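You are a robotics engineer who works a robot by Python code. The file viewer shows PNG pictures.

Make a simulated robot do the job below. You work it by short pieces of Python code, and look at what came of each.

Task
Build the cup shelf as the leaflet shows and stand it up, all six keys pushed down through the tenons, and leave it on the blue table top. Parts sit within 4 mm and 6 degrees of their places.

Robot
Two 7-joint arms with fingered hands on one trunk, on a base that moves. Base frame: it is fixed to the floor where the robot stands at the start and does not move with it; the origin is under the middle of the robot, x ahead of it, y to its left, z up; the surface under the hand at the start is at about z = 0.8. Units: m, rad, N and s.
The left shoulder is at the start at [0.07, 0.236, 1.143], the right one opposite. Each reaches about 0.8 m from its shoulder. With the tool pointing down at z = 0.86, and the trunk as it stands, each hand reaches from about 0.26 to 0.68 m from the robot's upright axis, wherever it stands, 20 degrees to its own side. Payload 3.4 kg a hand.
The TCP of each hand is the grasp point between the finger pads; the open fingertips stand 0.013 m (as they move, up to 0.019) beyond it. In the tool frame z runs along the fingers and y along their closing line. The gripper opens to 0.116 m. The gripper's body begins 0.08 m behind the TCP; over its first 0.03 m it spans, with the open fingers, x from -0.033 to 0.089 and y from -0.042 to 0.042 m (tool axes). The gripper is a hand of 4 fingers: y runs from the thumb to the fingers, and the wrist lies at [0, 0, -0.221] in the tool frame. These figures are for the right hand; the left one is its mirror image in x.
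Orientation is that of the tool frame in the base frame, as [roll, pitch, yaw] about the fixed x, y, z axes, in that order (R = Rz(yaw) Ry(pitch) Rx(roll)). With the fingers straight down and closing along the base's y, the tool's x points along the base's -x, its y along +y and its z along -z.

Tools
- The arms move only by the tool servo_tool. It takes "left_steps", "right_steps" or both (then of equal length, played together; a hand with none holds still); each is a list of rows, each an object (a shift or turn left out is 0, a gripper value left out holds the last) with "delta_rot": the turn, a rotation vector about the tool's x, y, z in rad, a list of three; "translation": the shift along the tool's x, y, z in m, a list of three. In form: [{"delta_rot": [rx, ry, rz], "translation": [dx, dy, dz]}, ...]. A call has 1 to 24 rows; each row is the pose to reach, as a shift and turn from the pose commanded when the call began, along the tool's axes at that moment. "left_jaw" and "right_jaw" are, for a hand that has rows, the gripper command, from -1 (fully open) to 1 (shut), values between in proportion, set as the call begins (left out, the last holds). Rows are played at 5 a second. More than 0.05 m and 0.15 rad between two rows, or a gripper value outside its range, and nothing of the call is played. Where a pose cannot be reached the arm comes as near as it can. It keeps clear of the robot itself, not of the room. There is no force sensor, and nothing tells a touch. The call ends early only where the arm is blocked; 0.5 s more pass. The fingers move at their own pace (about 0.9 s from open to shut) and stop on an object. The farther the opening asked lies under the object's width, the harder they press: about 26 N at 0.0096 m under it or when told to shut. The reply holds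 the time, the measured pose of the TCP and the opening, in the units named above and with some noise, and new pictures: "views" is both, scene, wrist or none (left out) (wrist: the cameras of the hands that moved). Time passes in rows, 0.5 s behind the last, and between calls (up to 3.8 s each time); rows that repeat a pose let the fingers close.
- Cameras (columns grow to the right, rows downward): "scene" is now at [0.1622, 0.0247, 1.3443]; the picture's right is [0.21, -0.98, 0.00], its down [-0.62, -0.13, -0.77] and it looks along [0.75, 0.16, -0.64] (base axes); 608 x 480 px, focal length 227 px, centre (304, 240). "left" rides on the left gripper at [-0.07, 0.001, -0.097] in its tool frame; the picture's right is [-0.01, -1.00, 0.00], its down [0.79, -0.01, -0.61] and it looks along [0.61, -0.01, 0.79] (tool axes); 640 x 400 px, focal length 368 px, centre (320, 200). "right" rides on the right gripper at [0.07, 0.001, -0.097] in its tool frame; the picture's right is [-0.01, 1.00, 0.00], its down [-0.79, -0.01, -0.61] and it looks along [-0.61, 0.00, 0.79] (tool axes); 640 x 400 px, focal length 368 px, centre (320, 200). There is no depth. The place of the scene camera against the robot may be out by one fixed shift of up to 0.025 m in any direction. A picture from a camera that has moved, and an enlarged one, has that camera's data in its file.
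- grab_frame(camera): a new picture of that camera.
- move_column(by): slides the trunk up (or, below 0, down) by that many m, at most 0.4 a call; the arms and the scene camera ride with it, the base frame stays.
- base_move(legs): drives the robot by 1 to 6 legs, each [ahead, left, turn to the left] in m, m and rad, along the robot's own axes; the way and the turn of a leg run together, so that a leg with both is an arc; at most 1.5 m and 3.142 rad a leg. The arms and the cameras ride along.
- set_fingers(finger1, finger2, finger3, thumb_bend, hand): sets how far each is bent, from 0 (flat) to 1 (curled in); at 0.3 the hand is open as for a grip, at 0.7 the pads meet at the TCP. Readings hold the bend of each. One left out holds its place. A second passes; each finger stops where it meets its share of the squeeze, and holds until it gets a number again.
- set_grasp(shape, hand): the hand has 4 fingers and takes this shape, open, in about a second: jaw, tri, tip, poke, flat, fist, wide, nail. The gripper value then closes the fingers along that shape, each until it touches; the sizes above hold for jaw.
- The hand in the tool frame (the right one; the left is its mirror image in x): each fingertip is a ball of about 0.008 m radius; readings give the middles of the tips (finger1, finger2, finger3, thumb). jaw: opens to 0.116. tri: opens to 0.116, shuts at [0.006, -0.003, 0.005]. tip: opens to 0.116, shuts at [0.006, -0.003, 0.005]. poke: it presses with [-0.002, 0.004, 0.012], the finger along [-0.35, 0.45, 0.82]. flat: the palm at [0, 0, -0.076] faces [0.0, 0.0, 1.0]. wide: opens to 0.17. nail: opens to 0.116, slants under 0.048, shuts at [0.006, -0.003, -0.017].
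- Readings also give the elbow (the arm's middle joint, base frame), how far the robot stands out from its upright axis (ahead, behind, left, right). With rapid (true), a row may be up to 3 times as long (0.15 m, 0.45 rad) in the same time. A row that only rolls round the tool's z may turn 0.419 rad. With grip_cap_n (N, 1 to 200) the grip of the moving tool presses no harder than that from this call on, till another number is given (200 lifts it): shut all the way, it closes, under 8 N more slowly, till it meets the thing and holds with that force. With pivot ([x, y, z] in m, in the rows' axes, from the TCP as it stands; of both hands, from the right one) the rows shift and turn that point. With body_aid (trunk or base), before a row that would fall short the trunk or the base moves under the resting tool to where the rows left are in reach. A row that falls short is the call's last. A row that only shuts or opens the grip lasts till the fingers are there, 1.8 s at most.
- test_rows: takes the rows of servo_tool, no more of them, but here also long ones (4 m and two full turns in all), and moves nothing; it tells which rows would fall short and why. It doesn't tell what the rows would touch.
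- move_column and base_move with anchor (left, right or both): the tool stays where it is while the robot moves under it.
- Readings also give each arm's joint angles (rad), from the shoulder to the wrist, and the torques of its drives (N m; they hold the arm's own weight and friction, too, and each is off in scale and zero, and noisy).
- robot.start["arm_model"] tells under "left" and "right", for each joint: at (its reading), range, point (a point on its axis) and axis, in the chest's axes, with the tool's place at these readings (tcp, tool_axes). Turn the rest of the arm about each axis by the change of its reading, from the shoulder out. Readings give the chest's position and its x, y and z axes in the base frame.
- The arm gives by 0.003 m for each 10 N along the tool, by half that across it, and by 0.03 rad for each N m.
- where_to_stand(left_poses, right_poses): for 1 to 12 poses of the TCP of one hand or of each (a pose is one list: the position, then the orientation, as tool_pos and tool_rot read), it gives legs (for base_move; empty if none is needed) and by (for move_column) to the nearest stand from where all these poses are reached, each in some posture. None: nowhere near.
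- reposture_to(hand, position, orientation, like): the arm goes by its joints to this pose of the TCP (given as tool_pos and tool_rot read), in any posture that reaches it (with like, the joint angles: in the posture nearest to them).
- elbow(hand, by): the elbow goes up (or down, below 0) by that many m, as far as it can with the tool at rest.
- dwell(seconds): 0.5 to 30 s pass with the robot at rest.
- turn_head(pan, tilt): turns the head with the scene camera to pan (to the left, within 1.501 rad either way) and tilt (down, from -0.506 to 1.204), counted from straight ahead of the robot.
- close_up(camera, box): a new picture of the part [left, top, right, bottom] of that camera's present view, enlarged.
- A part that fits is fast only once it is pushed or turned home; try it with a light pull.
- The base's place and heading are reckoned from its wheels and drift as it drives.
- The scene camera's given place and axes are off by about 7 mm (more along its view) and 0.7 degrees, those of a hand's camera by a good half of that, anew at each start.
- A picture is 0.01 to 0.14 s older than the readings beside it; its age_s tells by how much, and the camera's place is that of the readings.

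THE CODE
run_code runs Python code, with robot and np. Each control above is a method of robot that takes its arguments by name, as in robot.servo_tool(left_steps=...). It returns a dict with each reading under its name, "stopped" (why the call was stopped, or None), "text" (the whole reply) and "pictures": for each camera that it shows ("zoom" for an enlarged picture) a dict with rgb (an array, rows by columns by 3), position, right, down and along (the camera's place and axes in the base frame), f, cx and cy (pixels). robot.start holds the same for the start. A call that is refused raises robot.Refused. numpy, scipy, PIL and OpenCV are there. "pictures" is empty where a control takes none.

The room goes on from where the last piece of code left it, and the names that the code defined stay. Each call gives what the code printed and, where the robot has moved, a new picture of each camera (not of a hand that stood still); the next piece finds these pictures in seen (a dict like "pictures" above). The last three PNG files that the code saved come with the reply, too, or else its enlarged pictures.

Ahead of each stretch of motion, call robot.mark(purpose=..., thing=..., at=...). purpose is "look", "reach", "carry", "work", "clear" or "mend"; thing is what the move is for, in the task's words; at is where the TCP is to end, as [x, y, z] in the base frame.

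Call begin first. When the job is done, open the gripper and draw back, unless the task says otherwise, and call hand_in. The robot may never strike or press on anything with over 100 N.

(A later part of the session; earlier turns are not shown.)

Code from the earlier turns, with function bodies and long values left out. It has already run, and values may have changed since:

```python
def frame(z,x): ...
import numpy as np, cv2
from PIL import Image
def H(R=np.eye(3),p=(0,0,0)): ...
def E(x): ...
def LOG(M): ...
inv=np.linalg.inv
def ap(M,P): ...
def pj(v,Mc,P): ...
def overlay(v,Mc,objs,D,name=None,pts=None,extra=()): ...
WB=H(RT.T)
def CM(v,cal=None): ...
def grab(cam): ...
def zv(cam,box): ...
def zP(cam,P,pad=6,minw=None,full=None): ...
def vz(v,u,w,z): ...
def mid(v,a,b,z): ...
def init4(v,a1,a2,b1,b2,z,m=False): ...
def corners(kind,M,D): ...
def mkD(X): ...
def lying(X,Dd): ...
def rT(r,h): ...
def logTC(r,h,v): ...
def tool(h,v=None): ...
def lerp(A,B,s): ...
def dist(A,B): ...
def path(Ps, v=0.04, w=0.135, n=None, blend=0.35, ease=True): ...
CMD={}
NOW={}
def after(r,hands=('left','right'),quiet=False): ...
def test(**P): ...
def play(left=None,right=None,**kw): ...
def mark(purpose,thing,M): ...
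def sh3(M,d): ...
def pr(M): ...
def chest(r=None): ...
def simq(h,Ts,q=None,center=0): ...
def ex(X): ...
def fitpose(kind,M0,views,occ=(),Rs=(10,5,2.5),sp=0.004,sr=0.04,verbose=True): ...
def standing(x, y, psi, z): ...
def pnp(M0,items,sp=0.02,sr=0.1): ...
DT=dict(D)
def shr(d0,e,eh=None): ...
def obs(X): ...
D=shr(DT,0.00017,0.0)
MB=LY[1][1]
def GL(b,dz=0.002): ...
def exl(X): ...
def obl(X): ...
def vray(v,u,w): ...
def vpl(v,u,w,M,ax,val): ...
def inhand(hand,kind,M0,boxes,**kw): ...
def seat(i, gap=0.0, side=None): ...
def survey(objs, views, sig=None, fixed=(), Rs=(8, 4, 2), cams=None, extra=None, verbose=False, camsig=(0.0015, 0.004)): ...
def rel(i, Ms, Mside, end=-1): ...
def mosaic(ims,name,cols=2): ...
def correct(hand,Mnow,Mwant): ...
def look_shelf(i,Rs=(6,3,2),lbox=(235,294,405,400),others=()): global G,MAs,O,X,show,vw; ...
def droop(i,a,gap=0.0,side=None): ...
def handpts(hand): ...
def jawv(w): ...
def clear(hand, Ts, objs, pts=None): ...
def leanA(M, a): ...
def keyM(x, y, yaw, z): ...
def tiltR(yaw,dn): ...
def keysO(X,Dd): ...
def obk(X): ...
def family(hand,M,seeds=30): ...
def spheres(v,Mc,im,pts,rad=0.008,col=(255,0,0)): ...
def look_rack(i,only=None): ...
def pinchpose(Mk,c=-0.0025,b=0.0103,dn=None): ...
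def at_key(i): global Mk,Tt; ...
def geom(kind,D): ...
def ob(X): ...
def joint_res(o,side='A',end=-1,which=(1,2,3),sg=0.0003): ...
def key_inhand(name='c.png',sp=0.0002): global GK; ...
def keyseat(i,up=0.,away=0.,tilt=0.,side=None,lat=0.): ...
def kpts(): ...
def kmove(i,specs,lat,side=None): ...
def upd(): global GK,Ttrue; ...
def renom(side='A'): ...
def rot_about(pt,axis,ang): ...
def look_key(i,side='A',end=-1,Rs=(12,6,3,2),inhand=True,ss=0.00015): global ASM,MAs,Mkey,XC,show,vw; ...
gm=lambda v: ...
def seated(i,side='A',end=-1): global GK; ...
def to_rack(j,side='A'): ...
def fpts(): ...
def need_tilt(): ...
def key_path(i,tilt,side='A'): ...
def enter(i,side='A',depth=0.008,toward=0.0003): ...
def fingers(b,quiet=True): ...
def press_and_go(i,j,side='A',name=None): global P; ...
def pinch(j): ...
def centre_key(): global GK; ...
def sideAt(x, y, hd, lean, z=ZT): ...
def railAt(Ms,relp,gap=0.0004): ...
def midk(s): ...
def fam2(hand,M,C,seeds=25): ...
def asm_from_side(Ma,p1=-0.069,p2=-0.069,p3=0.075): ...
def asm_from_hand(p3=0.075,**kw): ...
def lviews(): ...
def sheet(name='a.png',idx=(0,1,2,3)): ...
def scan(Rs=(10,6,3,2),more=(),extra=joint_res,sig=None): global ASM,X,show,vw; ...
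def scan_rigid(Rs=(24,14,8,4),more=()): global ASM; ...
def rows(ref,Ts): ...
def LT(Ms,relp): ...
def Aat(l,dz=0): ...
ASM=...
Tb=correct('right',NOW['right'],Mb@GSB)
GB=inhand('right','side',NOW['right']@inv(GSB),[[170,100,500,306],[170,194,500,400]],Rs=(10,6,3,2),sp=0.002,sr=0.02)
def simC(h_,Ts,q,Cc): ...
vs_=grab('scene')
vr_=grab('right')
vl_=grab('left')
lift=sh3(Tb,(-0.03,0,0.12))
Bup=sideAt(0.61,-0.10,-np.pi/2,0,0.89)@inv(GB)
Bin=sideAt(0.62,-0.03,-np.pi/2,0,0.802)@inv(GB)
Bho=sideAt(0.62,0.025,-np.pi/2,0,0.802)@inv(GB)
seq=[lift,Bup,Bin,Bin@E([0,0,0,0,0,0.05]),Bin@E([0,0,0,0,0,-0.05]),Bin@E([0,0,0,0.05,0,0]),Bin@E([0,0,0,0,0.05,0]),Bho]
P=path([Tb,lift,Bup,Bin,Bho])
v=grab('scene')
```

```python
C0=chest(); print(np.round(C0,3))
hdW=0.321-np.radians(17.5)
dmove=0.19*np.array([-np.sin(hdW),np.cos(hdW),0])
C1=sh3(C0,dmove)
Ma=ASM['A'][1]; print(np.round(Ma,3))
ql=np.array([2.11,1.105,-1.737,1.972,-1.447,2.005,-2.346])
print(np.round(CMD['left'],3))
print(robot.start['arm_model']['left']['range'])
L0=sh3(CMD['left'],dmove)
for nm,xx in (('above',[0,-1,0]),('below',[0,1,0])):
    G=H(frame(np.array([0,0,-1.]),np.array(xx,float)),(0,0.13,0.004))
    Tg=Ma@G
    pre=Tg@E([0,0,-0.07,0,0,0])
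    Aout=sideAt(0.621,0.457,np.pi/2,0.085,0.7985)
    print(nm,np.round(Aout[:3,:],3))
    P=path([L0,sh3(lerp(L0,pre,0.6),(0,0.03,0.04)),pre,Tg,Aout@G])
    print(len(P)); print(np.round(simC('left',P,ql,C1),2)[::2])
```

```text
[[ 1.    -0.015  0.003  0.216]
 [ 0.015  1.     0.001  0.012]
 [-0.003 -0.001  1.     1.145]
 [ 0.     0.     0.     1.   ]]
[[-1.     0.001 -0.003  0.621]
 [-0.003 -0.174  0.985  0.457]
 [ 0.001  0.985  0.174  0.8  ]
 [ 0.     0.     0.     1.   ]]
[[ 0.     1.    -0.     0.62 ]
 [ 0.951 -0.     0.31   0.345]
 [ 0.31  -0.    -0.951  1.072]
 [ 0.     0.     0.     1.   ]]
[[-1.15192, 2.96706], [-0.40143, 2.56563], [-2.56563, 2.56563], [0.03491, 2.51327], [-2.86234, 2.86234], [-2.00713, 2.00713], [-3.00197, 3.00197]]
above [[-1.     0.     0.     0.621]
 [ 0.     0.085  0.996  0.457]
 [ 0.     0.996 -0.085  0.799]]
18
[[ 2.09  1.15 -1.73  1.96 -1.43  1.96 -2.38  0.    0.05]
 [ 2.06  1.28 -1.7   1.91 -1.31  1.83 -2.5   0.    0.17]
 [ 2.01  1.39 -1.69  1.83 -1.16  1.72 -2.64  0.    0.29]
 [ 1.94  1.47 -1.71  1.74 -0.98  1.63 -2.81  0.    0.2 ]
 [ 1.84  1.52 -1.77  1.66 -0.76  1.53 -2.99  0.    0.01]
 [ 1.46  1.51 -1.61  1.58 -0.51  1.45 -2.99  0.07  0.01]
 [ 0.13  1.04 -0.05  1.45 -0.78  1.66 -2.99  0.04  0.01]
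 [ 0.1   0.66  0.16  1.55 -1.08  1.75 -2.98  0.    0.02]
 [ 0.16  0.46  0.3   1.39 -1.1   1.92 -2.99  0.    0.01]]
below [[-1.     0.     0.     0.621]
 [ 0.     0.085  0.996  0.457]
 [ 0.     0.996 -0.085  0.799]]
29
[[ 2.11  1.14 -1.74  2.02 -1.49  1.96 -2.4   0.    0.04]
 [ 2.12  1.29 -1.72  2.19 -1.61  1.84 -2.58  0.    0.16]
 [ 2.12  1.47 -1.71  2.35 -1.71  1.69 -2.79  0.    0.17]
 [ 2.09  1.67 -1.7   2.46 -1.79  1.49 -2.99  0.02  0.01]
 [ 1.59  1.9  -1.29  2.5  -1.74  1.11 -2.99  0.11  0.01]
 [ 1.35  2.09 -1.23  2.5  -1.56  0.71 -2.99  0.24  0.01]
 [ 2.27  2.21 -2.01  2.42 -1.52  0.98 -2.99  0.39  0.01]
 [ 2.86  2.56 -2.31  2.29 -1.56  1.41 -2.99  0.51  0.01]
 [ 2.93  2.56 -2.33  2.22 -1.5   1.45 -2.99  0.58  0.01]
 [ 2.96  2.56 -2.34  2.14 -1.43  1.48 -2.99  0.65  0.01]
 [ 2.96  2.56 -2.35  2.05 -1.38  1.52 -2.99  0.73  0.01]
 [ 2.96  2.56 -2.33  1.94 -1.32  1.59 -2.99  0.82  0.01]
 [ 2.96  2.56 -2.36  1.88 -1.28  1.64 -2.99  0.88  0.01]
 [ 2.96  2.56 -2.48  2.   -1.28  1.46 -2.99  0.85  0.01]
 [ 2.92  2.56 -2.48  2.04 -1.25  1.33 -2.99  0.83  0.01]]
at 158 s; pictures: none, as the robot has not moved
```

```python
lift=sh3(Tb,(-0.015,0,0.085))
Bup=sideAt(0.615,-0.10,-np.pi/2,0,0.86)@inv(GB)
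midB=sh3(lerp(lift,Bup,0.5),(0,0,0.035))
P=path([Tb,lift,midB,Bup],v=0.035,w=0.125)
print(len(P))
for T_ in P:
    c=corners('side',T_@GB,DT); hp=ap(T_,handpts('right'))
    print(np.round(T_[:3,3],3),'B min',np.round(c.min(0),3),'max',np.round(c.max(0),3),'hand minz',round(hp[:,2].min(),3))
print(test(right=P)['text'])
G=H(frame(np.array([0,0,-1.]),np.array([0,1.,0])),(0,0.13,0.004))
Tg=Ma@G; pre=Tg@E([0,0,-0.07,0,0,0])
for sx in (1,-1):
    Rm=frame(np.array([0,-0.6,-0.8]),np.array([sx,0,0.]))
    m_=H(Rm,(0.62,0.55,1.05))
    Pl=path([L0,m_,pre,Tg,Aout@G])
    print(sx,len(Pl)); print(np.round(simC('left',Pl,ql,C1),2)[::3])
```

```text
21
[ 0.614 -0.136  0.845] B min [ 0.51  -0.199  0.834] max [ 0.745 -0.056  0.849] hand minz 0.831
[ 0.608 -0.136  0.879] B min [ 0.504 -0.199  0.868] max [ 0.739 -0.056  0.883] hand minz 0.865
[ 0.603 -0.135  0.906] B min [ 0.501 -0.201  0.893] max [ 0.734 -0.057  0.912] hand minz 0.891
[ 0.603 -0.134  0.918] B min [ 0.505 -0.205  0.896] max [ 0.733 -0.06   0.933] hand minz 0.897
[ 0.604 -0.132  0.925] B min [ 0.502 -0.209  0.891] max [ 0.734 -0.065  0.951] hand minz 0.897
[ 0.604 -0.13   0.931] B min [ 0.499 -0.212  0.886] max [ 0.736 -0.069  0.969] hand minz 0.897
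[ 0.605 -0.128  0.938] B min [ 0.496 -0.213  0.882] max [ 0.736 -0.074  0.987] hand minz 0.898
[ 0.606 -0.126  0.945] B min [ 0.494 -0.213  0.878] max [ 0.734 -0.072  1.005] hand minz 0.9
[ 0.606 -0.125  0.951] B min [ 0.493 -0.212  0.875] max [ 0.732 -0.066  1.022] hand minz 0.902
[ 0.607 -0.123  0.957] B min [ 0.493 -0.209  0.872] max [ 0.728 -0.061  1.038] hand minz 0.905
[ 0.608 -0.121  0.961] B min [ 0.494 -0.204  0.869] max [ 0.723 -0.058  1.052] hand minz 0.907
[ 0.608 -0.119  0.964] B min [ 0.495 -0.199  0.865] max [ 0.717 -0.056  1.064] hand minz 0.908
[ 0.609 -0.117  0.965] B min [ 0.498 -0.191  0.862] max [ 0.71  -0.056  1.073] hand minz 0.909
[ 0.61  -0.115  0.965] B min [ 0.502 -0.183  0.858] max [ 0.703 -0.057  1.081] hand minz 0.91
[ 0.611 -0.113  0.964] B min [ 0.506 -0.173  0.855] max [ 0.694 -0.059  1.085] hand minz 0.911
[ 0.611 -0.111  0.963] B min [ 0.512 -0.163  0.853] max [ 0.685 -0.063  1.088] hand minz 0.912
[ 0.612 -0.11   0.962] B min [ 0.518 -0.151  0.852] max [ 0.676 -0.068  1.09 ] hand minz 0.914
[ 0.613 -0.108  0.96 ] B min [ 0.525 -0.139  0.853] max [ 0.667 -0.074  1.091] hand minz 0.917
[ 0.613 -0.106  0.959] B min [ 0.532 -0.126  0.855] max [ 0.676 -0.081  1.09 ] hand minz 0.915
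[ 0.614 -0.104  0.958] B min [ 0.54  -0.112  0.858] max [ 0.684 -0.09   1.087] hand minz 0.908
[ 0.614 -0.103  0.957] B min [ 0.543 -0.107  0.86 ] max [ 0.687 -0.093  1.086] hand minz 0.905
every row is in reach
right fingertips at the last pose, as now bent (base frame): [[0.669, 0.108, 0.976], [0.677, 0.111, 0.938], [0.556, 0.073, 0.938], [0.565, 0.074, 0.976]]
every row is in reach
right fingertips at the last pose, as now bent (base frame): [[0.669, 0.108, 0.976], [0.677, 0.111, 0.938], [0.556, 0.073, 0.938], [0.565, 0.074, 0.976]]
1 31
[[ 2.1   1.14 -1.73  1.99 -1.46  1.96 -2.43  0.    0.04]
 [ 2.09  1.33 -1.68  2.06 -1.44  1.8  -2.84  0.    0.16]
 [ 1.93  1.48 -1.51  2.04 -1.33  1.67 -2.99  0.09  0.01]
 [ 1.64  1.54 -1.28  1.93 -1.16  1.59 -2.99  0.24  0.01]
 [ 1.48  1.56 -1.22  1.82 -0.98  1.53 -2.99  0.39  0.01]
 [ 1.63  1.6  -1.49  1.78 -0.83  1.44 -2.99  0.53  0.01]
 [ 2.78  1.76 -2.56  1.76 -0.8   1.41 -2.99  0.63  0.01]
 [ 2.96  2.56 -2.48  1.89 -1.43  1.9  -2.99  0.76  0.01]
 [ 2.96  2.56 -2.35  1.81 -1.32  1.78 -2.99  0.86  0.01]
 [ 2.96  2.56 -2.46  1.96 -1.29  1.54 -2.99  0.87  0.01]
 [ 2.92  2.56 -2.48  2.04 -1.25  1.33 -2.99  0.83  0.01]]
-1 31
[[ 2.1   1.11 -1.74  1.93 -1.43  1.99 -2.31  0.    0.01]
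 [ 2.06  1.13 -1.74  1.78 -1.28  1.97 -2.08  0.    0.04]
 [ 2.03  1.19 -1.74  1.67 -1.13  1.92 -1.85  0.    0.09]
 [ 2.01  1.29 -1.75  1.63 -1.    1.82 -1.61  0.    0.18]
 [ 1.97  1.37 -1.77  1.6  -0.88  1.73 -1.38  0.    0.28]
 [ 1.91  1.41 -1.82  1.56 -0.75  1.66 -1.15  0.    0.35]
 [ 1.82  1.39 -1.89  1.48 -0.58  1.62 -0.96  0.    0.39]
 [ 1.71  1.36 -1.96  1.42 -0.38  1.58 -0.78  0.    0.43]
 [ 1.6   1.35 -2.03  1.39 -0.17  1.52 -0.61  0.    0.49]
 [ 1.52  1.33 -2.07  1.55 -0.04  1.31 -0.52  0.    0.49]
 [ 1.34  1.21 -2.07  1.34  0.23  1.55 -0.71  0.    0.45]]
at 158 s; pictures: scene
```

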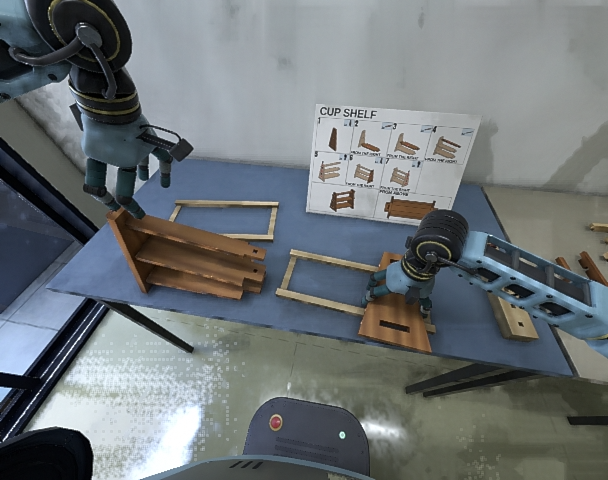

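```python
mark('carry','second side',Bup)
r=play(right=P)
print(r['right_joint angles'], r['right_elbow'], r['right_opening'], r['stopped'])
```

```text
right pos [ 0.6137 -0.1037  0.9566] err mm [-0.57 -0.52 -0.39] mrad [-4.3 -3.5  6.7] open 0.1 q [0.014, 0.752, -0.159, 1.876, -0.869, 1.244, -3.007]
t 163.6 chest [0.2028, 0.0743, 1.1423]
[0.014, 0.752, -0.159, 1.876, -0.869, 1.244, -3.007] [0.4287, -0.2938, 0.9401] 0.1 None
at 164 s; pictures: scene, right
```

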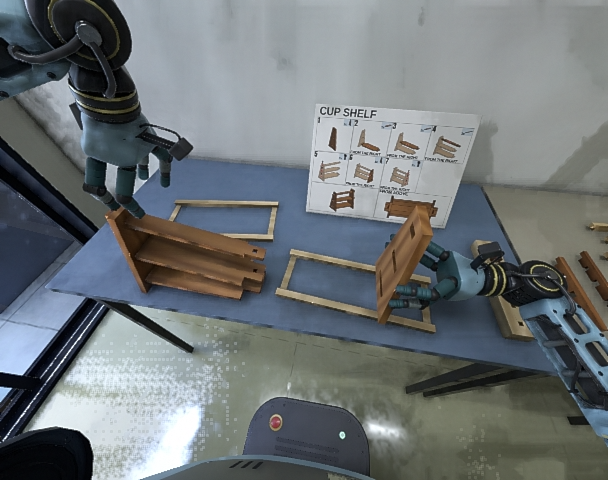

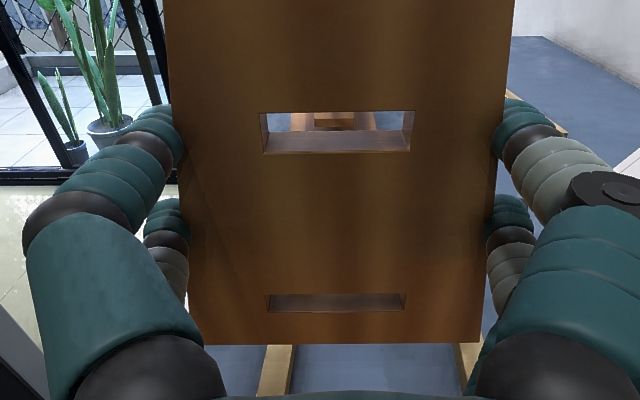

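```python
mark('carry','second side',sh3(Bup,dmove))
r=robot.base_move(legs=[[0.0,0.19,0.0]])
print(r['stopped']); print(r['text'][:1500])
after(r)
print(pr(CMD['left']),pr(CMD['right']))
```

```text
None
time: 165.8
left_tool_pos: [0.429, 0.6954, 1.0741]
left_tool_rot: [-3.137, -0.32, 1.881]
left_opening: 0.0602
left_shape: jaw
left_bend: [0.5, 0.49, 0.49, 0.49]
left_fingertips: [[-0.0186, 0.0385, 0.0043], [0.0191, 0.0388, 0.0052], [0.019, -0.0381, 0.0051], [-0.0193, -0.0387, 0.0043]]
left_joint angles: [2.129, 1.101, -1.756, 1.969, -1.442, 2.0, -2.349]
left_joint torques: [7.99, -3.28, 5.95, -2.19, -0.16, 0.25, 0.02]
left_elbow: [0.179, 0.7607, 1.2201]
right_tool_pos: [0.5572, 0.269, 0.9572]
right_tool_rot: [2.569, -1.564, 2.46]
right_opening: 0.1001
right_shape: wide
right_bend: [0.37, 0.31, 0.33, 0.38]
right_fingertips: [[0.0194, 0.0556, 0.0053], [-0.0193, 0.0633, 0.0053], [-0.0188, -0.0617, 0.006], [0.0194, -0.0535, 0.0055]]
right_joint angles: [0.014, 0.754, -0.159, 1.876, -0.869, 1.243, -3.007]
right_joint torques: [5.92, 4.43, 4.81, 4.9, 0.74, -0.1, 0.0]
right_elbow: [0.3687, -0.1075, 0.9408]
trunk travel left (down, up): [-0.65, 0.29]
robot x, y, heading: [0.1415, 0.2579, 0.324]
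stands out: [0.479, 0.263, 0.535, 0.494]
chest position: [0.1433, 0.2551, 1.1436]
chest axes: [[0.9475, 0.3196, -0.0022], [-0.3196, 0.9475, 0.0004], [0.0022, 0.0003, 1.0]]
head pan, tilt: [0.152, 0.899]
left pos [0.615  0.5356 1.0738] err mm [ -6.05 190.41   2.87] mrad [3.7 2.9 5.2] open 0.0602 q [2.129, 1.101, -1.756, 1.969, -1.442, 2.0, -2.349]
right pos [0.6126 0.0879 0.958 ] err mm [ -3.91 191.02   0.24] mrad [-3.7 -6.3 11.5] open 0.1001 q [0.014, 0.754, -0.159, 1.876, -0.869, 1.243, -3.007]
t 165.8 chest [0.1433, 0.2551, 1.1436]
([0.4875385137929271, 0.5156134031136896, 1.0716680051560357], [-3.1411108561831522, -0.3154490593396204, 1.876066288565917]) ([0.6169186096234702, 0.08633666828198777, 0.9570340561402539], [-2.3604030796693998, -1.5681320483380348, 1.0980446207232184])
at 166 s; pictures: scene, right, left
```

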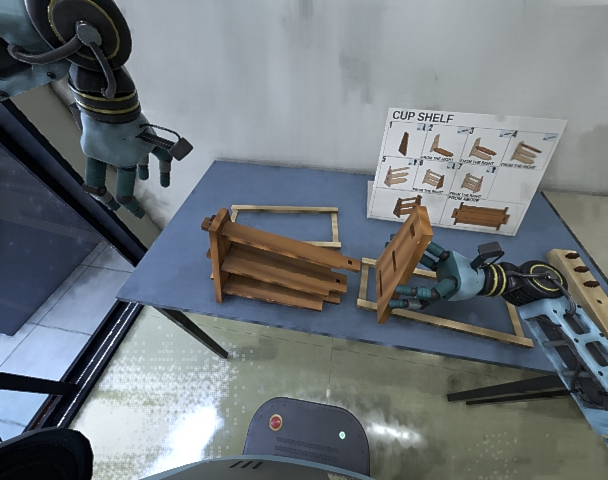

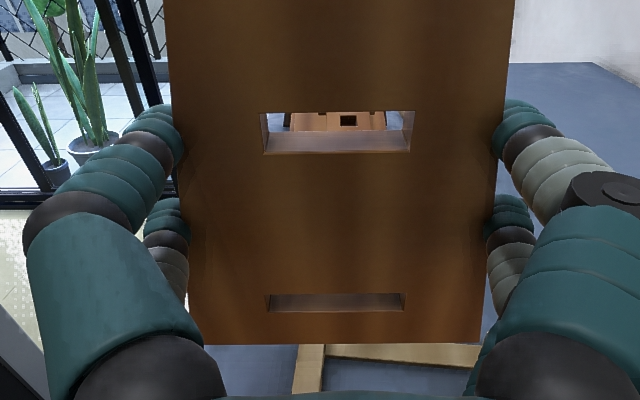

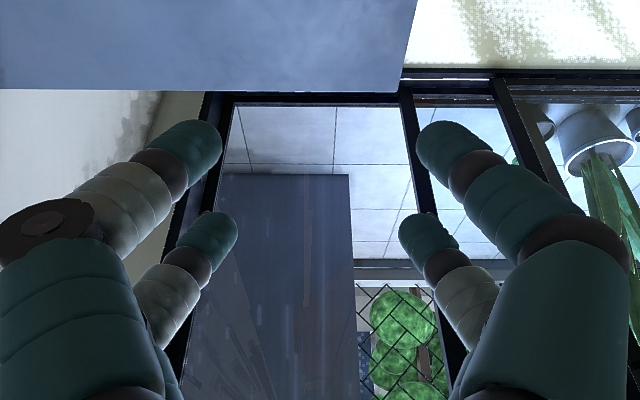

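```python
axis0=np.array([0.216,0.012,0])
DB=H(p=axis0+np.array([-0.0036,0.190,0]))@E([0,0,0,0,0,0.0035])@H(p=-axis0)
for h_ in ('left','right'):
    CMD[h_]=DB@CMD[h_]
    print(h_, np.round((NOW[h_][:3,3]-CMD[h_][:3,3])*1e3,2), np.round(LOG(inv(CMD[h_])@NOW[h_])[3:]*1e3,1))
ASM_before=dict(ASM)
scan_rigid()
for k,v_ in ASM.items(): print(k, np.round(v_[1][:3,3],4), np.round(v_[1][:3,1],4), np.round(v_[1][:3,2],4))
print(np.round(chest(),4))
```

```text
left [-0.29 -0.96  2.14] [ 3.3  3.7 -0.8]
right [ 1.49 -0.35  0.98] [ 8.  -3.8 -6.3]
rigid [-0.7163  0.1903 -0.1327 -0.5197  1.1305  0.4757]
A [0.6215 0.4572 0.7998] [ 0.0019 -0.1743  0.9847] [-0.0039  0.9847  0.1743]
S1 [0.6221 0.3298 0.8201] [ 0.0076 -0.994  -0.1088] [-0.0046 -0.1088  0.9941]
S2 [0.6213 0.3171 0.8865] [ 0.0042 -0.9701 -0.2428] [ 0.003  -0.2428  0.9701]
S3 [0.6222 0.3032 0.9662] [ 0.0049 -0.9698 -0.244 ] [-0.0067 -0.244   0.9698]
[[ 0.9998 -0.0199  0.0022  0.2134]
 [ 0.0199  0.9998 -0.0004  0.2002]
 [-0.0022  0.0004  1.      1.1436]
 [ 0.      0.      0.      1.    ]]
at 166 s; pictures: 749_zoom.png
```

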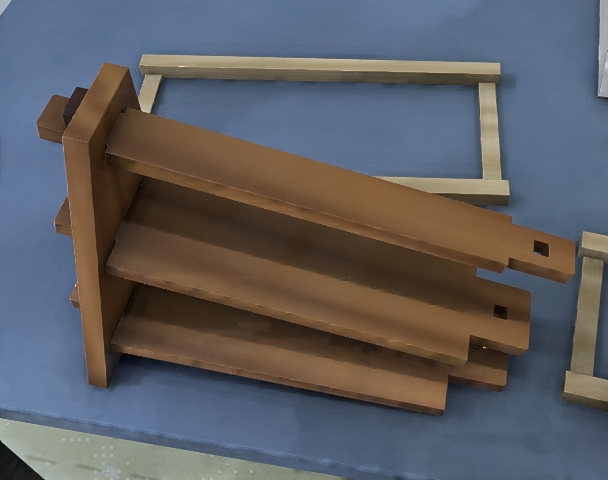

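```python
Ma=ASM['A'][1]; MAs=Ma.copy()
KEYS={}
for i in (1,2,3):
    KEYS['K%d'%i]=('key',keyseat(i,side=Ma))
    print(np.round(KEYS['K%d'%i][1][:3,3],4))
GAL=H(frame(np.array([0,0,-1.]),np.array([0,1.,0])),(0,0.145,0.0045))
TgA2=Ma@GAL; preA=TgA2@E([0,0,-0.055,0,0,0])
m_=H(frame(np.array([0,-0.55,-0.835]),np.array([-1.,0,0.])),(0.62,0.55,1.03))
Pl=path([CMD['left'],m_,preA],v=0.04,w=0.14)
print(len(Pl))
print(np.round(simq('left',Pl),2)[::3])
print(clear('left',Pl,list(ASM.values())+list(KEYS.values())))
print([round(ap(T_,handpts('left'))[:,2].min(),3) for T_ in Pl])
print(test(left=Pl+[TgA2,sideAt(0.6215,0.457,np.pi/2,0.085,0.7985)@GAL] if len(Pl)<=22 else Pl[::2]+[preA,TgA2,sideAt(0.6215,0.457,np.pi/2,0.085,0.7985)@GAL])['text'])
```

```text
[0.6215 0.4612 0.8419]
[0.6217 0.4466 0.9247]
[0.6218 0.4323 1.0054]
27
[[ 2.11  1.11 -1.76  1.94 -1.43  1.99 -2.32  0.    0.02]
 [ 2.08  1.14 -1.77  1.79 -1.29  1.95 -2.07  0.    0.05]
 [ 2.04  1.2  -1.77  1.7  -1.16  1.89 -1.83  0.    0.12]
 [ 2.01  1.3  -1.78  1.66 -1.04  1.78 -1.59  0.    0.22]
 [ 1.97  1.37 -1.81  1.63 -0.92  1.69 -1.35  0.    0.32]
 [ 1.91  1.39 -1.86  1.58 -0.78  1.63 -1.12  0.    0.38]
 [ 1.82  1.36 -1.92  1.49 -0.58  1.6  -0.92  0.    0.41]
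 [ 1.72  1.34 -1.98  1.44 -0.37  1.56 -0.73  0.    0.45]
 [ 1.62  1.35 -2.04  1.45 -0.16  1.47 -0.55  0.    0.52]]
[[ 88  79  71  65  60  56  53  52  52  53  54  55  55  55  55  55  54  50  47  44  41  40  40  40  40  40  40]
 [209 207 206 204 202 200 198 196 194 192 188 183 177 169 160 151 141 130 119 109 100  92  85  81  80  81  82]
 [133 129 126 124 123 123 124 126 127 129 129 128 127 124 120 114 108 100  92  83  75  66  57  49  43  40  39]
 [ 94  86  78  70  63  57  53  50  49  50  51  51  50  49  50  51  50  46  42  38  37  39  43  50  55  62  65]
 [207 206 203 201 199 199 198 198 199 198 194 188 182 174 166 157 147 136 126 117 109 103  98  95  94  94  94]
 [142 137 132 127 124 121 119 118 118 119 119 119 118 117 115 112 108 104  99  94  89  85  82  79  77  74  73]
 [105  97  88  79  70  62  56  51  48  48  49  50  51  53  54  51  48  45  42  42  45  50  56  62  67  72  74]]
[np.float64(1.048), np.float64(1.045), np.float64(1.041), np.float64(1.036), np.float64(1.031), np.float64(1.025), np.float64(1.02), np.float64(1.013), np.float64(1.007), np.float64(1.0), np.float64(0.993), np.float64(0.984), np.float64(0.976), np.float64(0.967), np.float64(0.958), np.float64(0.95), np.float64(0.942), np.float64(0.935), np.float64(0.929), np.float64(0.925), np.float64(0.921), np.float64(0.919), np.float64(0.918), np.float64(0.907), np.float64(0.895), np.float64(0.884), np.float64(0.88)]
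every row is in reach
left fingertips at the last pose, as now bent (base frame): [[0.416, 0.622, 0.927], [0.416, 0.624, 0.965], [0.488, 0.647, 0.965], [0.49, 0.644, 0.927]]
every row is in reach
left fingertips at the last pose, as now bent (base frame): [[0.416, 0.622, 0.927], [0.416, 0.624, 0.965], [0.488, 0.647, 0.965], [0.49, 0.644, 0.927]]
at 166 s; pictures: scene
```

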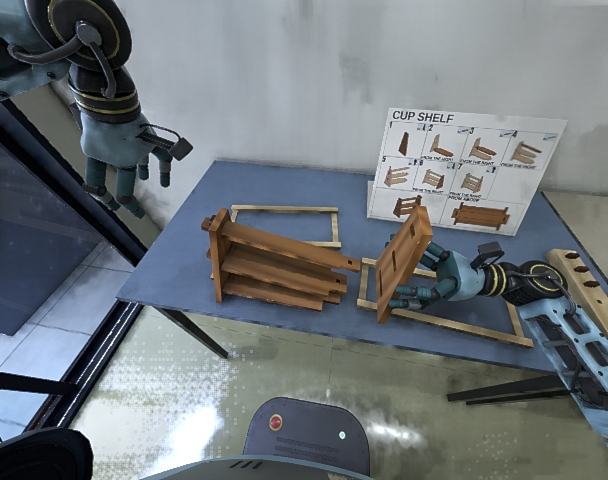

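```python
Pl=path([CMD['left'],m_,preA],v=0.04,w=0.145,n=24,ease=False)
st=[dist(a_,b_) for a_,b_ in zip([CMD['left']]+Pl[:-1],Pl)]
print(np.round(np.max(st,0),3))
if np.max(st,0)[1]>=0.149: Pl=path([CMD['left'],m_,preA],v=0.04,w=0.14)
mark('reach','first side (to hold the frame)',TgA2)
r=play(left=Pl,left_jaw=-1)
print(r['stopped'], r['left_elbow'])
```

```text
[0.008 0.145]
left pos [0.6222 0.4919 0.9549] err mm [0.68 1.33 1.94] mrad [4.7 4.  1.2] open 0.1156 q [1.602, 1.377, -2.084, 1.499, -0.073, 1.407, -0.461]
t 171.1 chest [0.1429, 0.2571, 1.1455]
None [0.1183, 0.7797, 1.1354]
at 171 s; pictures: scene, right, left
```

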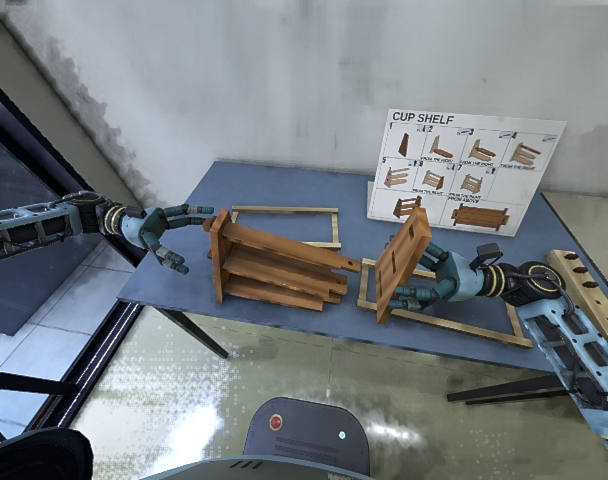

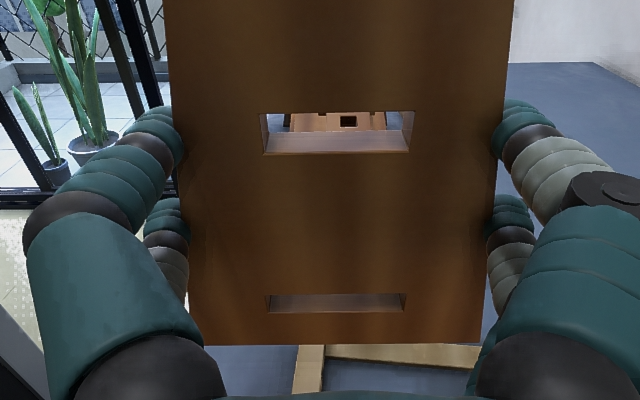

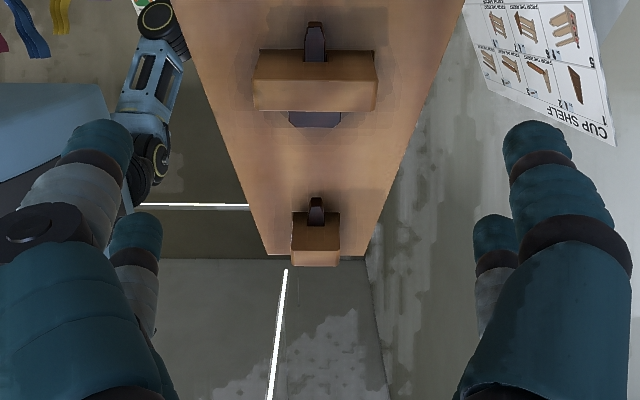

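```python
vl=grab('left'); vs=grab('scene')
vsz=zP('scene',np.vstack([corners(k_,M_,DT) for k_,M_ in ASM.values()]))
vlz=zv('left',(150,0,490,290))
objs={**ASM,**KEYS}
o1=fitpose('side',Ma,[vl,vlz],occ=[ASM['S1'],ASM['S2'],ASM['S3']]+list(KEYS.values()))
print(type(o1))
M1=o1[0] if isinstance(o1,tuple) else o1
print(np.round(LOG(inv(Ma)@M1)*1e3,2))
Tl=tool('left',vl)
print('tool in side', np.round(inv(M1)@Tl,4))
overlay(vlz,CM(vlz),[('side',M1)]+[(k_,M1@inv(Ma)@M_) for k_,M_ in list(ASM.values())[1:]+list(KEYS.values())],D,'a.png')
```

```text
fit [(0, 'side', 155, 0.12), (1, 'side', 220, 0.16)]
 d [ 0.66  1.46  1.42 -0.49 -1.13 -1.24] sd [0.15 0.08 0.32 1.48 3.71 0.96]
<class 'numpy.ndarray'>
[ 0.66  1.46  1.42 -0.49 -1.13 -1.24]
tool in side [[-0.0054  1.     -0.0016 -0.0014]
 [ 1.      0.0054 -0.0043  0.1452]
 [-0.0043 -0.0017 -1.      0.0598]
 [ 0.      0.      0.      1.    ]]
at 171 s; pictures: a.png
```

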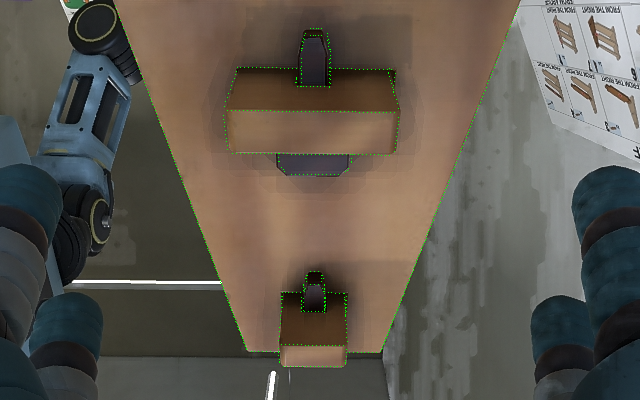

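```python
TgAc=correct('left',Tl,M1@GAL)
print(np.round(TgAc[:3,3],4),np.round(TgA2[:3,3],4))
Pl=path([CMD['left'],TgAc],v=0.02)
print(len(Pl))
r=play(left=Pl)
r=play(left=[TgAc],left_jaw=1)
print(r['left_fingertips'],r['left_bend'])
```

```text
[0.6202 0.4361 0.9431] [0.6217 0.4364 0.9434]
4
left pos [0.623  0.4357 0.9467] err mm [ 2.75 -0.39  3.59] mrad [8.6 4.6 4.3] open 0.1156 q [1.564, 1.349, -2.061, 1.646, -0.065, 1.229, -0.469]
t 172.4 chest [0.1429, 0.2569, 1.1455]
left pos [0.6224 0.4365 0.9466] err mm [2.17 0.42 3.44] mrad [7.  5.3 1.5] open 0.0917 q [1.562, 1.347, -2.061, 1.646, -0.065, 1.229, -0.469]
t 174.0 chest [0.1426, 0.2567, 1.1455]
[[-0.0194, 0.0565, 0.0052], [0.0187, 0.0473, 0.0049], [0.0194, -0.0475, 0.0053], [-0.0181, -0.056, 0.0052]] [0.36, 0.43, 0.43, 0.36]
at 174 s; pictures: scene, left
```

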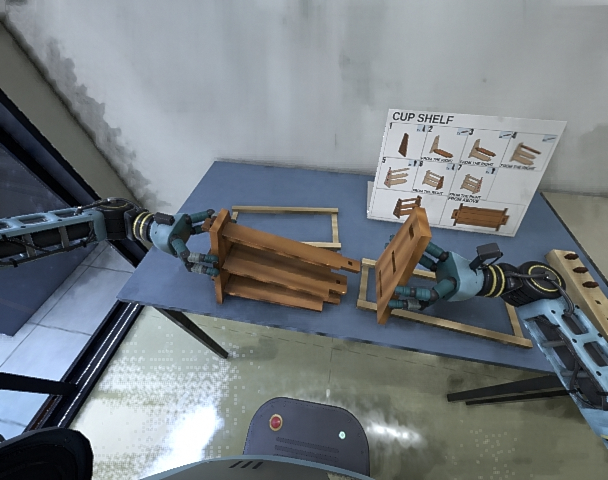

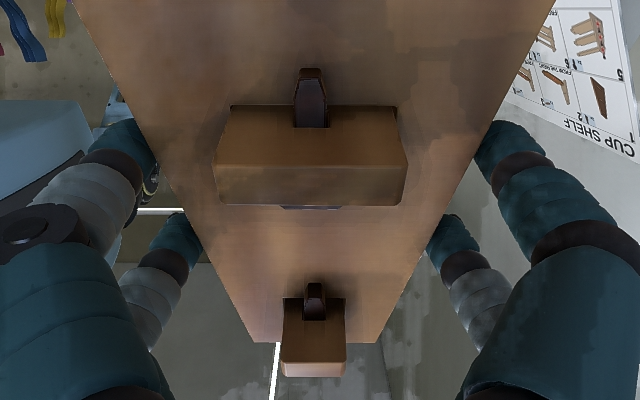

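```python
def A_inhand(name=None):
    vl=grab('left'); vlz=zv('left',(60,0,580,380))
    Tl=tool('left',vl)
    M0=Tl@inv(GAL)
    M1=fitpose('side',M0,[vl,vlz],occ=[(k_,M0@inv(ASM['A'][1])@M_) for k_,M_ in list(ASM.values())[1:]],verbose=False)
    if name: overlay(vlz,CM(vlz),[('side',M1)],D,name)
    return inv(M1)@Tl,Tl
GAL1,Tl=A_inhand('a.png')
print(np.round(GAL1,4)); print(np.round(LOG(inv(GAL)@GAL1)*1e3,2))
scan_rigid(Rs=(8,4,2.5))
for k,v_ in ASM.items(): print(k, np.round(v_[1][:3,3],4), np.round(v_[1][:3,1],4), np.round(v_[1][:3,2],4))
```

```text
[[ 0.0007  1.     -0.0003 -0.0018]
 [ 1.     -0.0007 -0.0037  0.1461]
 [-0.0037 -0.0003 -1.      0.0041]
 [ 0.      0.      0.      1.    ]]
[ 1.07 -1.81  0.45  0.28 -3.72  0.74]
rigid [-0.0741 -0.1106  0.0849 -0.8258 -0.4643 -0.2987]
A [0.6216 0.4574 0.7998] [ 0.0016 -0.1751  0.9845] [-0.0035  0.9845  0.1751]
S1 [0.6222 0.3299 0.82  ] [ 0.0071 -0.994  -0.1096] [-0.0048 -0.1096  0.994 ]
S2 [0.6214 0.3172 0.8864] [ 0.0038 -0.9699 -0.2436] [ 0.0027 -0.2436  0.9699]
S3 [0.6222 0.3033 0.9661] [ 0.0045 -0.9696 -0.2448] [-0.0071 -0.2448  0.9695]
at 174 s; pictures: a.png
```

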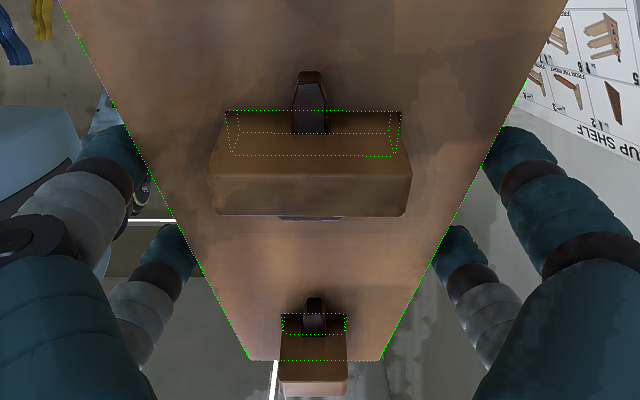

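```python
def B_inhand(name=None):
    vr=grab('right'); vrz=zv('right',(150,0,530,360))
    Tr=tool('right',vr)
    M1=fitpose('side',Tr@GB,[vr,vrz],verbose=False,Rs=(8,4,2.5))
    if name: overlay(vrz,CM(vrz),[('side',M1)],D,name)
    return inv(Tr)@M1,Tr
GB1,Tr=B_inhand('a.png')
print(np.round(LOG(inv(GB)@GB1)*1e3,2))
GB=GB1
Mb_hand=Tr@GB
vs=grab('scene'); vbz=zP('scene',corners('side',Mb_hand,DT))
Mb=fitpose('side',Mb_hand,[vs,vbz],Rs=(12,6,3,2))
print(np.round(Mb_hand,4)); print(np.round(Mb,4)); print(np.round(CMD['right']@GB,4))
overlay(vbz,CM(vbz),[('side',Mb)],D,'b.png')
vk=zv('scene',(335,240,405,320))
Image.fromarray(vk['rgb']).save('c.png')
```

```text
[-0.01 -1.05 -2.9  19.27  2.88  0.7 ]
fit [(0, 'side', 56, 0.19), (1, 'side', 245, 0.24)]
 d [ 0.6  -0.3  -0.54  2.43  0.44  1.28] sd [0.21 0.38 0.11 0.64 1.19 1.15]
[[ 0.9999 -0.0065  0.0116  0.6138]
 [ 0.0115 -0.0144 -0.9998  0.095 ]
 [ 0.0066  0.9999 -0.0143  0.8592]
 [ 0.      0.      0.      1.    ]]
[[ 0.9999 -0.0077  0.0121  0.6144]
 [ 0.0119 -0.0169 -0.9998  0.0956]
 [ 0.0079  0.9998 -0.0168  0.8589]
 [ 0.      0.      0.      1.    ]]
[[ 1.     -0.0006  0.0064  0.6118]
 [ 0.0064 -0.0193 -0.9998  0.0943]
 [ 0.0007  0.9998 -0.0193  0.8589]
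 [ 0.      0.      0.      1.    ]]
at 174 s; pictures: a.png, b.png, c.png
```

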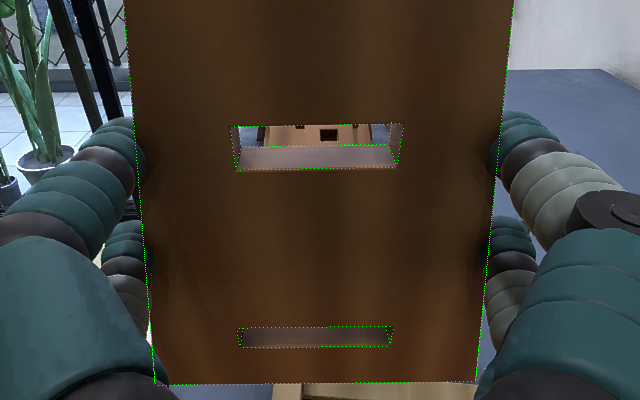

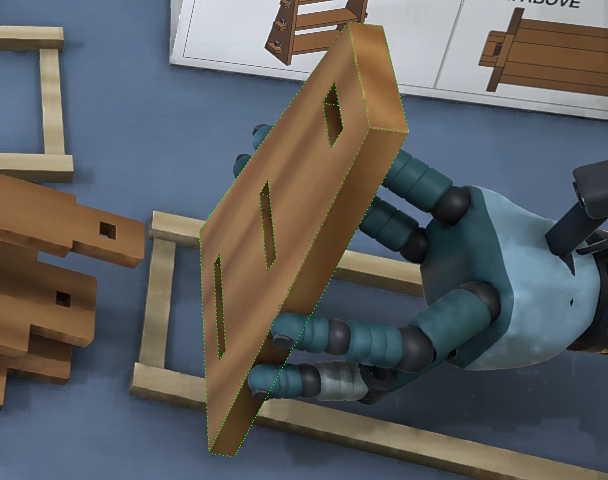

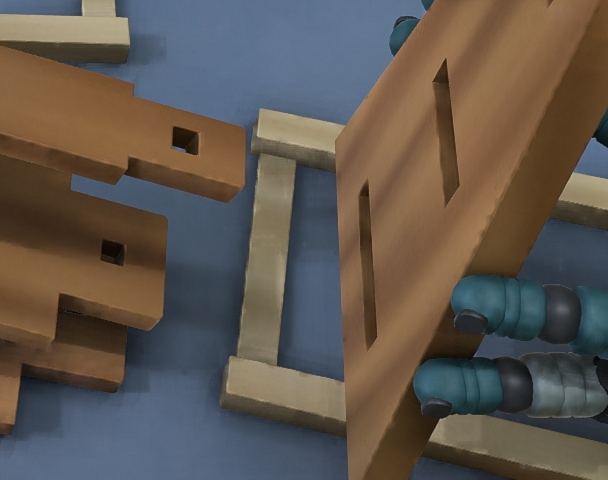

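```python
for (u,w,z) in [(229,357,0.8155),(226,392,0.8155),(259,108,0.8155),(257,137,0.8155),(220,405,0.7985)]: print(np.round(vz(vk,u,w,z),4))
Ma=ASM['A'][1]
hdA=np.pi/2+0.0036
def Alean(l,press=0.0): return sideAt(0.6216,0.4574,hdA,l,0.7986-press)
print(np.round(LOG(inv(Ma)@Alean(-0.176))*1e3,2))
GcL=inv(Alean(-0.176))@CMD['left']
N=12
ss=[0.5-0.5*np.cos(np.pi*(k+1)/N) for k in range(N)]
LEAN=0.078
PL=[Alean(-0.176+(LEAN+0.176)*s,0.0018*min(1,4*s+0.3))@GcL for s in ss]
Bw=sideAt(0.6225,0.160,-np.pi/2+0.0036,0,0.810)
TB=correct('right',Mb,Bw)
wp=sh3(lerp(CMD['right'],TB,0.85),(0,0,0.014))
PR=path([CMD['right'],wp,TB],n=N)
for Tl_,Tr_ in zip(PL,PR):
    A_=Tl_@inv(GcL); o=asm_from_side(A_,-0.069,-0.069,-0.069)
    tip=[np.round(ap(o[k][1],np.array([0,0.155,0])),3) for k in ('S1','S3')]
    B_=Tr_@inv(CMD['right'])@Mb
    print(tip, np.round(B_[:3,3],4))
print(test(left=PL,right=PR)['text'][:30])
```

```text
[0.6082 0.1352 0.8155]
[0.5936 0.136  0.8155]
[0.7284 0.1248 0.8155]
[0.7128 0.1255 0.8155]
[0.5955 0.1353 0.7985]
[ 0.03  0.03 -0.09  0.01  0.07 -0.95]
[array([0.623, 0.182, 0.767]), array([0.623, 0.154, 0.93 ])] [0.6149 0.0994 0.857 ]
[array([0.623, 0.182, 0.77 ]), array([0.623, 0.155, 0.933])] [0.6157 0.1062 0.8536]
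[array([0.623, 0.181, 0.774]), array([0.623, 0.158, 0.939])] [0.6166 0.1131 0.8501]
[array([0.623, 0.181, 0.781]), array([0.623, 0.162, 0.946])] [0.6175 0.12   0.8466]
[array([0.623, 0.18 , 0.79 ]), array([0.623, 0.167, 0.955])] [0.6183 0.1268 0.8432]
[array([0.623, 0.18 , 0.798]), array([0.623, 0.172, 0.964])] [0.6192 0.1337 0.8397]
[array([0.623, 0.18 , 0.807]), array([0.623, 0.178, 0.973])] [0.6201 0.1406 0.8363]
[array([0.623, 0.181, 0.816]), array([0.623, 0.183, 0.982])] [0.6209 0.1471 0.8324]
[array([0.623, 0.181, 0.823]), array([0.623, 0.188, 0.989])] [0.6215 0.152  0.827 ]
[array([0.623, 0.182, 0.829]), array([0.623, 0.192, 0.995])] [0.6219 0.1555 0.82  ]
[array([0.623, 0.182, 0.833]), array([0.623, 0.195, 0.998])] [0.6223 0.1587 0.8129]
[array([0.623, 0.183, 0.834]), array([0.623, 0.196, 0.999])] [0.6225 0.16   0.81  ]
every row is in reach
left fingertips at the last pose, as now bent (base frame): [[0.4, 0.615, 0.925], [0.406, 0.62, 0.963], [0.495, 0.648, 0.963], [0.503, 0.648, 0.925]]
right fingertips at the last pose, as now bent (base frame): [[0.596, 0.356, 0.927], [0.605, 0.358, 0.889], [0.486, 0.321, 0.889], [0.494, 0.323, 0.927]]
every row is in reach
left fin
at 174 s; pictures: scene
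```

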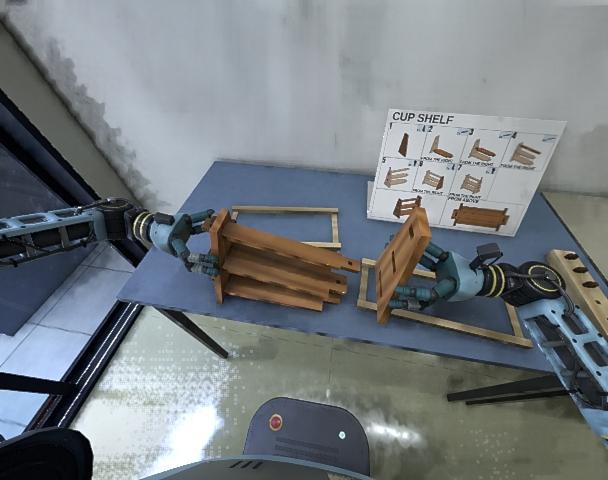

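```python
LEAN=0.084
PL=[Alean(-0.176+(LEAN+0.176)*s,0.0018*min(1,4*s+0.3))@GcL for s in ss]
mark('carry','second side',TB)
r=play(left=PL,right=PR)
print(r['stopped'])
```

```text
left pos [0.6209 0.4707 0.9459] err mm [ 0.86 -3.08  4.59] mrad [5.1 1.3 3.7] open 0.0858 q [1.407, 1.258, -2.073, 1.41, 0.208, 1.52, -0.672]
right pos [0.6207 0.154  0.9091] err mm [ 0.75 -0.34  0.86] mrad [-2.2 -7.   9.7] open 0.0997 q [0.068, 0.529, -0.283, 1.785, -1.105, 1.21, -3.014]
t 177.1 chest [0.1432, 0.2558, 1.144]
None
at 177 s; pictures: scene, right, left
```

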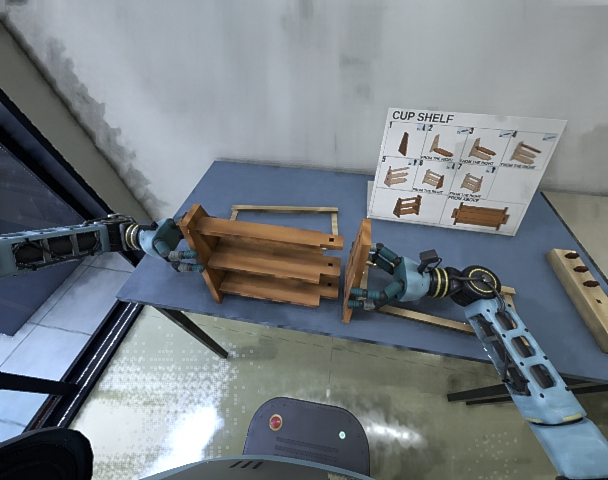

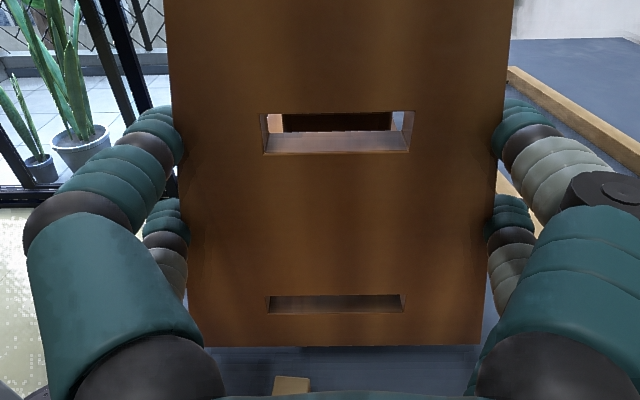

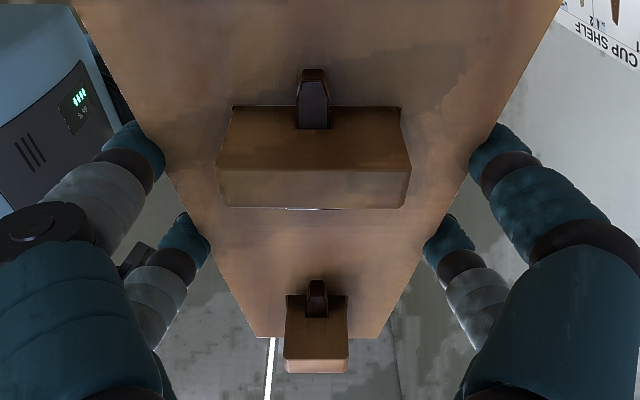

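```python
print(r['left_fingertips'],r['left_bend'])
vl=grab('left'); vlz=zv('left',(60,0,580,380))
Tl=tool('left',vl); M0=Tl@inv(GAL1)
o=asm_from_side(M0,-0.069,-0.069,-0.069)
M1=fitpose('side',M0,[vl,vlz],occ=[o['S2'],o['S3']],Rs=(24,12,6,3),sp=0.008,sr=0.06)
print(np.round(inv(M1)@Tl,4)); print(np.round(M1,4))
ASM.update(asm_from_side(M1,-0.069,-0.069,-0.069))
scan_rigid(Rs=(14,8,4,2.5))
for k,v_ in ASM.items(): print(k, np.round(v_[1][:3,3],4), np.round(v_[1][:3,1],4), np.round(v_[1][:3,2],4))
vz_=zv('scene',(140,190,260,310)); overlay(vz_,CM(vz_),list(ASM.values()),D,'a.png')
vz2=zv('scene',(170,190,380,330)); overlay(vz2,CM(vz2),list(ASM.values()),D,'b.png')
overlay(vlz,CM(vlz),[('side',M1)],D,'c.png')
```

```text
[[-0.0193, 0.0525, 0.0057], [0.0191, 0.0451, 0.0047], [0.019, -0.044, 0.0052], [-0.0187, -0.0519, 0.0046]] [0.39, 0.45, 0.45, 0.39]
fit [(0, 'side', 251, 0.21), (1, 'side', 252, 0.17)]
 d [ -0.79  -0.25   3.87 -26.84  -5.98   1.84] sd [0.12 0.06 0.17 0.81 2.18 0.73]
[[ 0.0026  1.     -0.0062 -0.0007]
 [ 0.9997 -0.0025  0.0231  0.1463]
 [ 0.0231 -0.0063 -0.9997  0.0041]
 [ 0.      0.      0.      1.    ]]
[[-1.     -0.0008  0.0001  0.6203]
 [ 0.0001  0.0608  0.9982  0.4577]
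 [-0.0008  0.9981 -0.0608  0.8002]
 [ 0.      0.      0.      1.    ]]
rigid [-0.5046 -0.8061 -0.0087 -1.8569  7.6422 -2.3583]
A [0.6203 0.4579 0.7995] [-0.0032  0.0589  0.9983] [-0.0075  0.9982 -0.059 ]
S1 [0.6212 0.3374 0.8323] [ 0.0077 -0.9999 -0.01  ] [-0.0026 -0.01    0.9999]
S2 [0.6209 0.3423 0.9161] [ 0.0077 -0.9999 -0.01  ] [-0.0026 -0.01    0.9999]
S3 [0.6206 0.3472 0.998 ] [ 0.0077 -0.9999 -0.01  ] [-0.0026 -0.01    0.9999]
at 177 s; pictures: a.png, b.png, c.png
```

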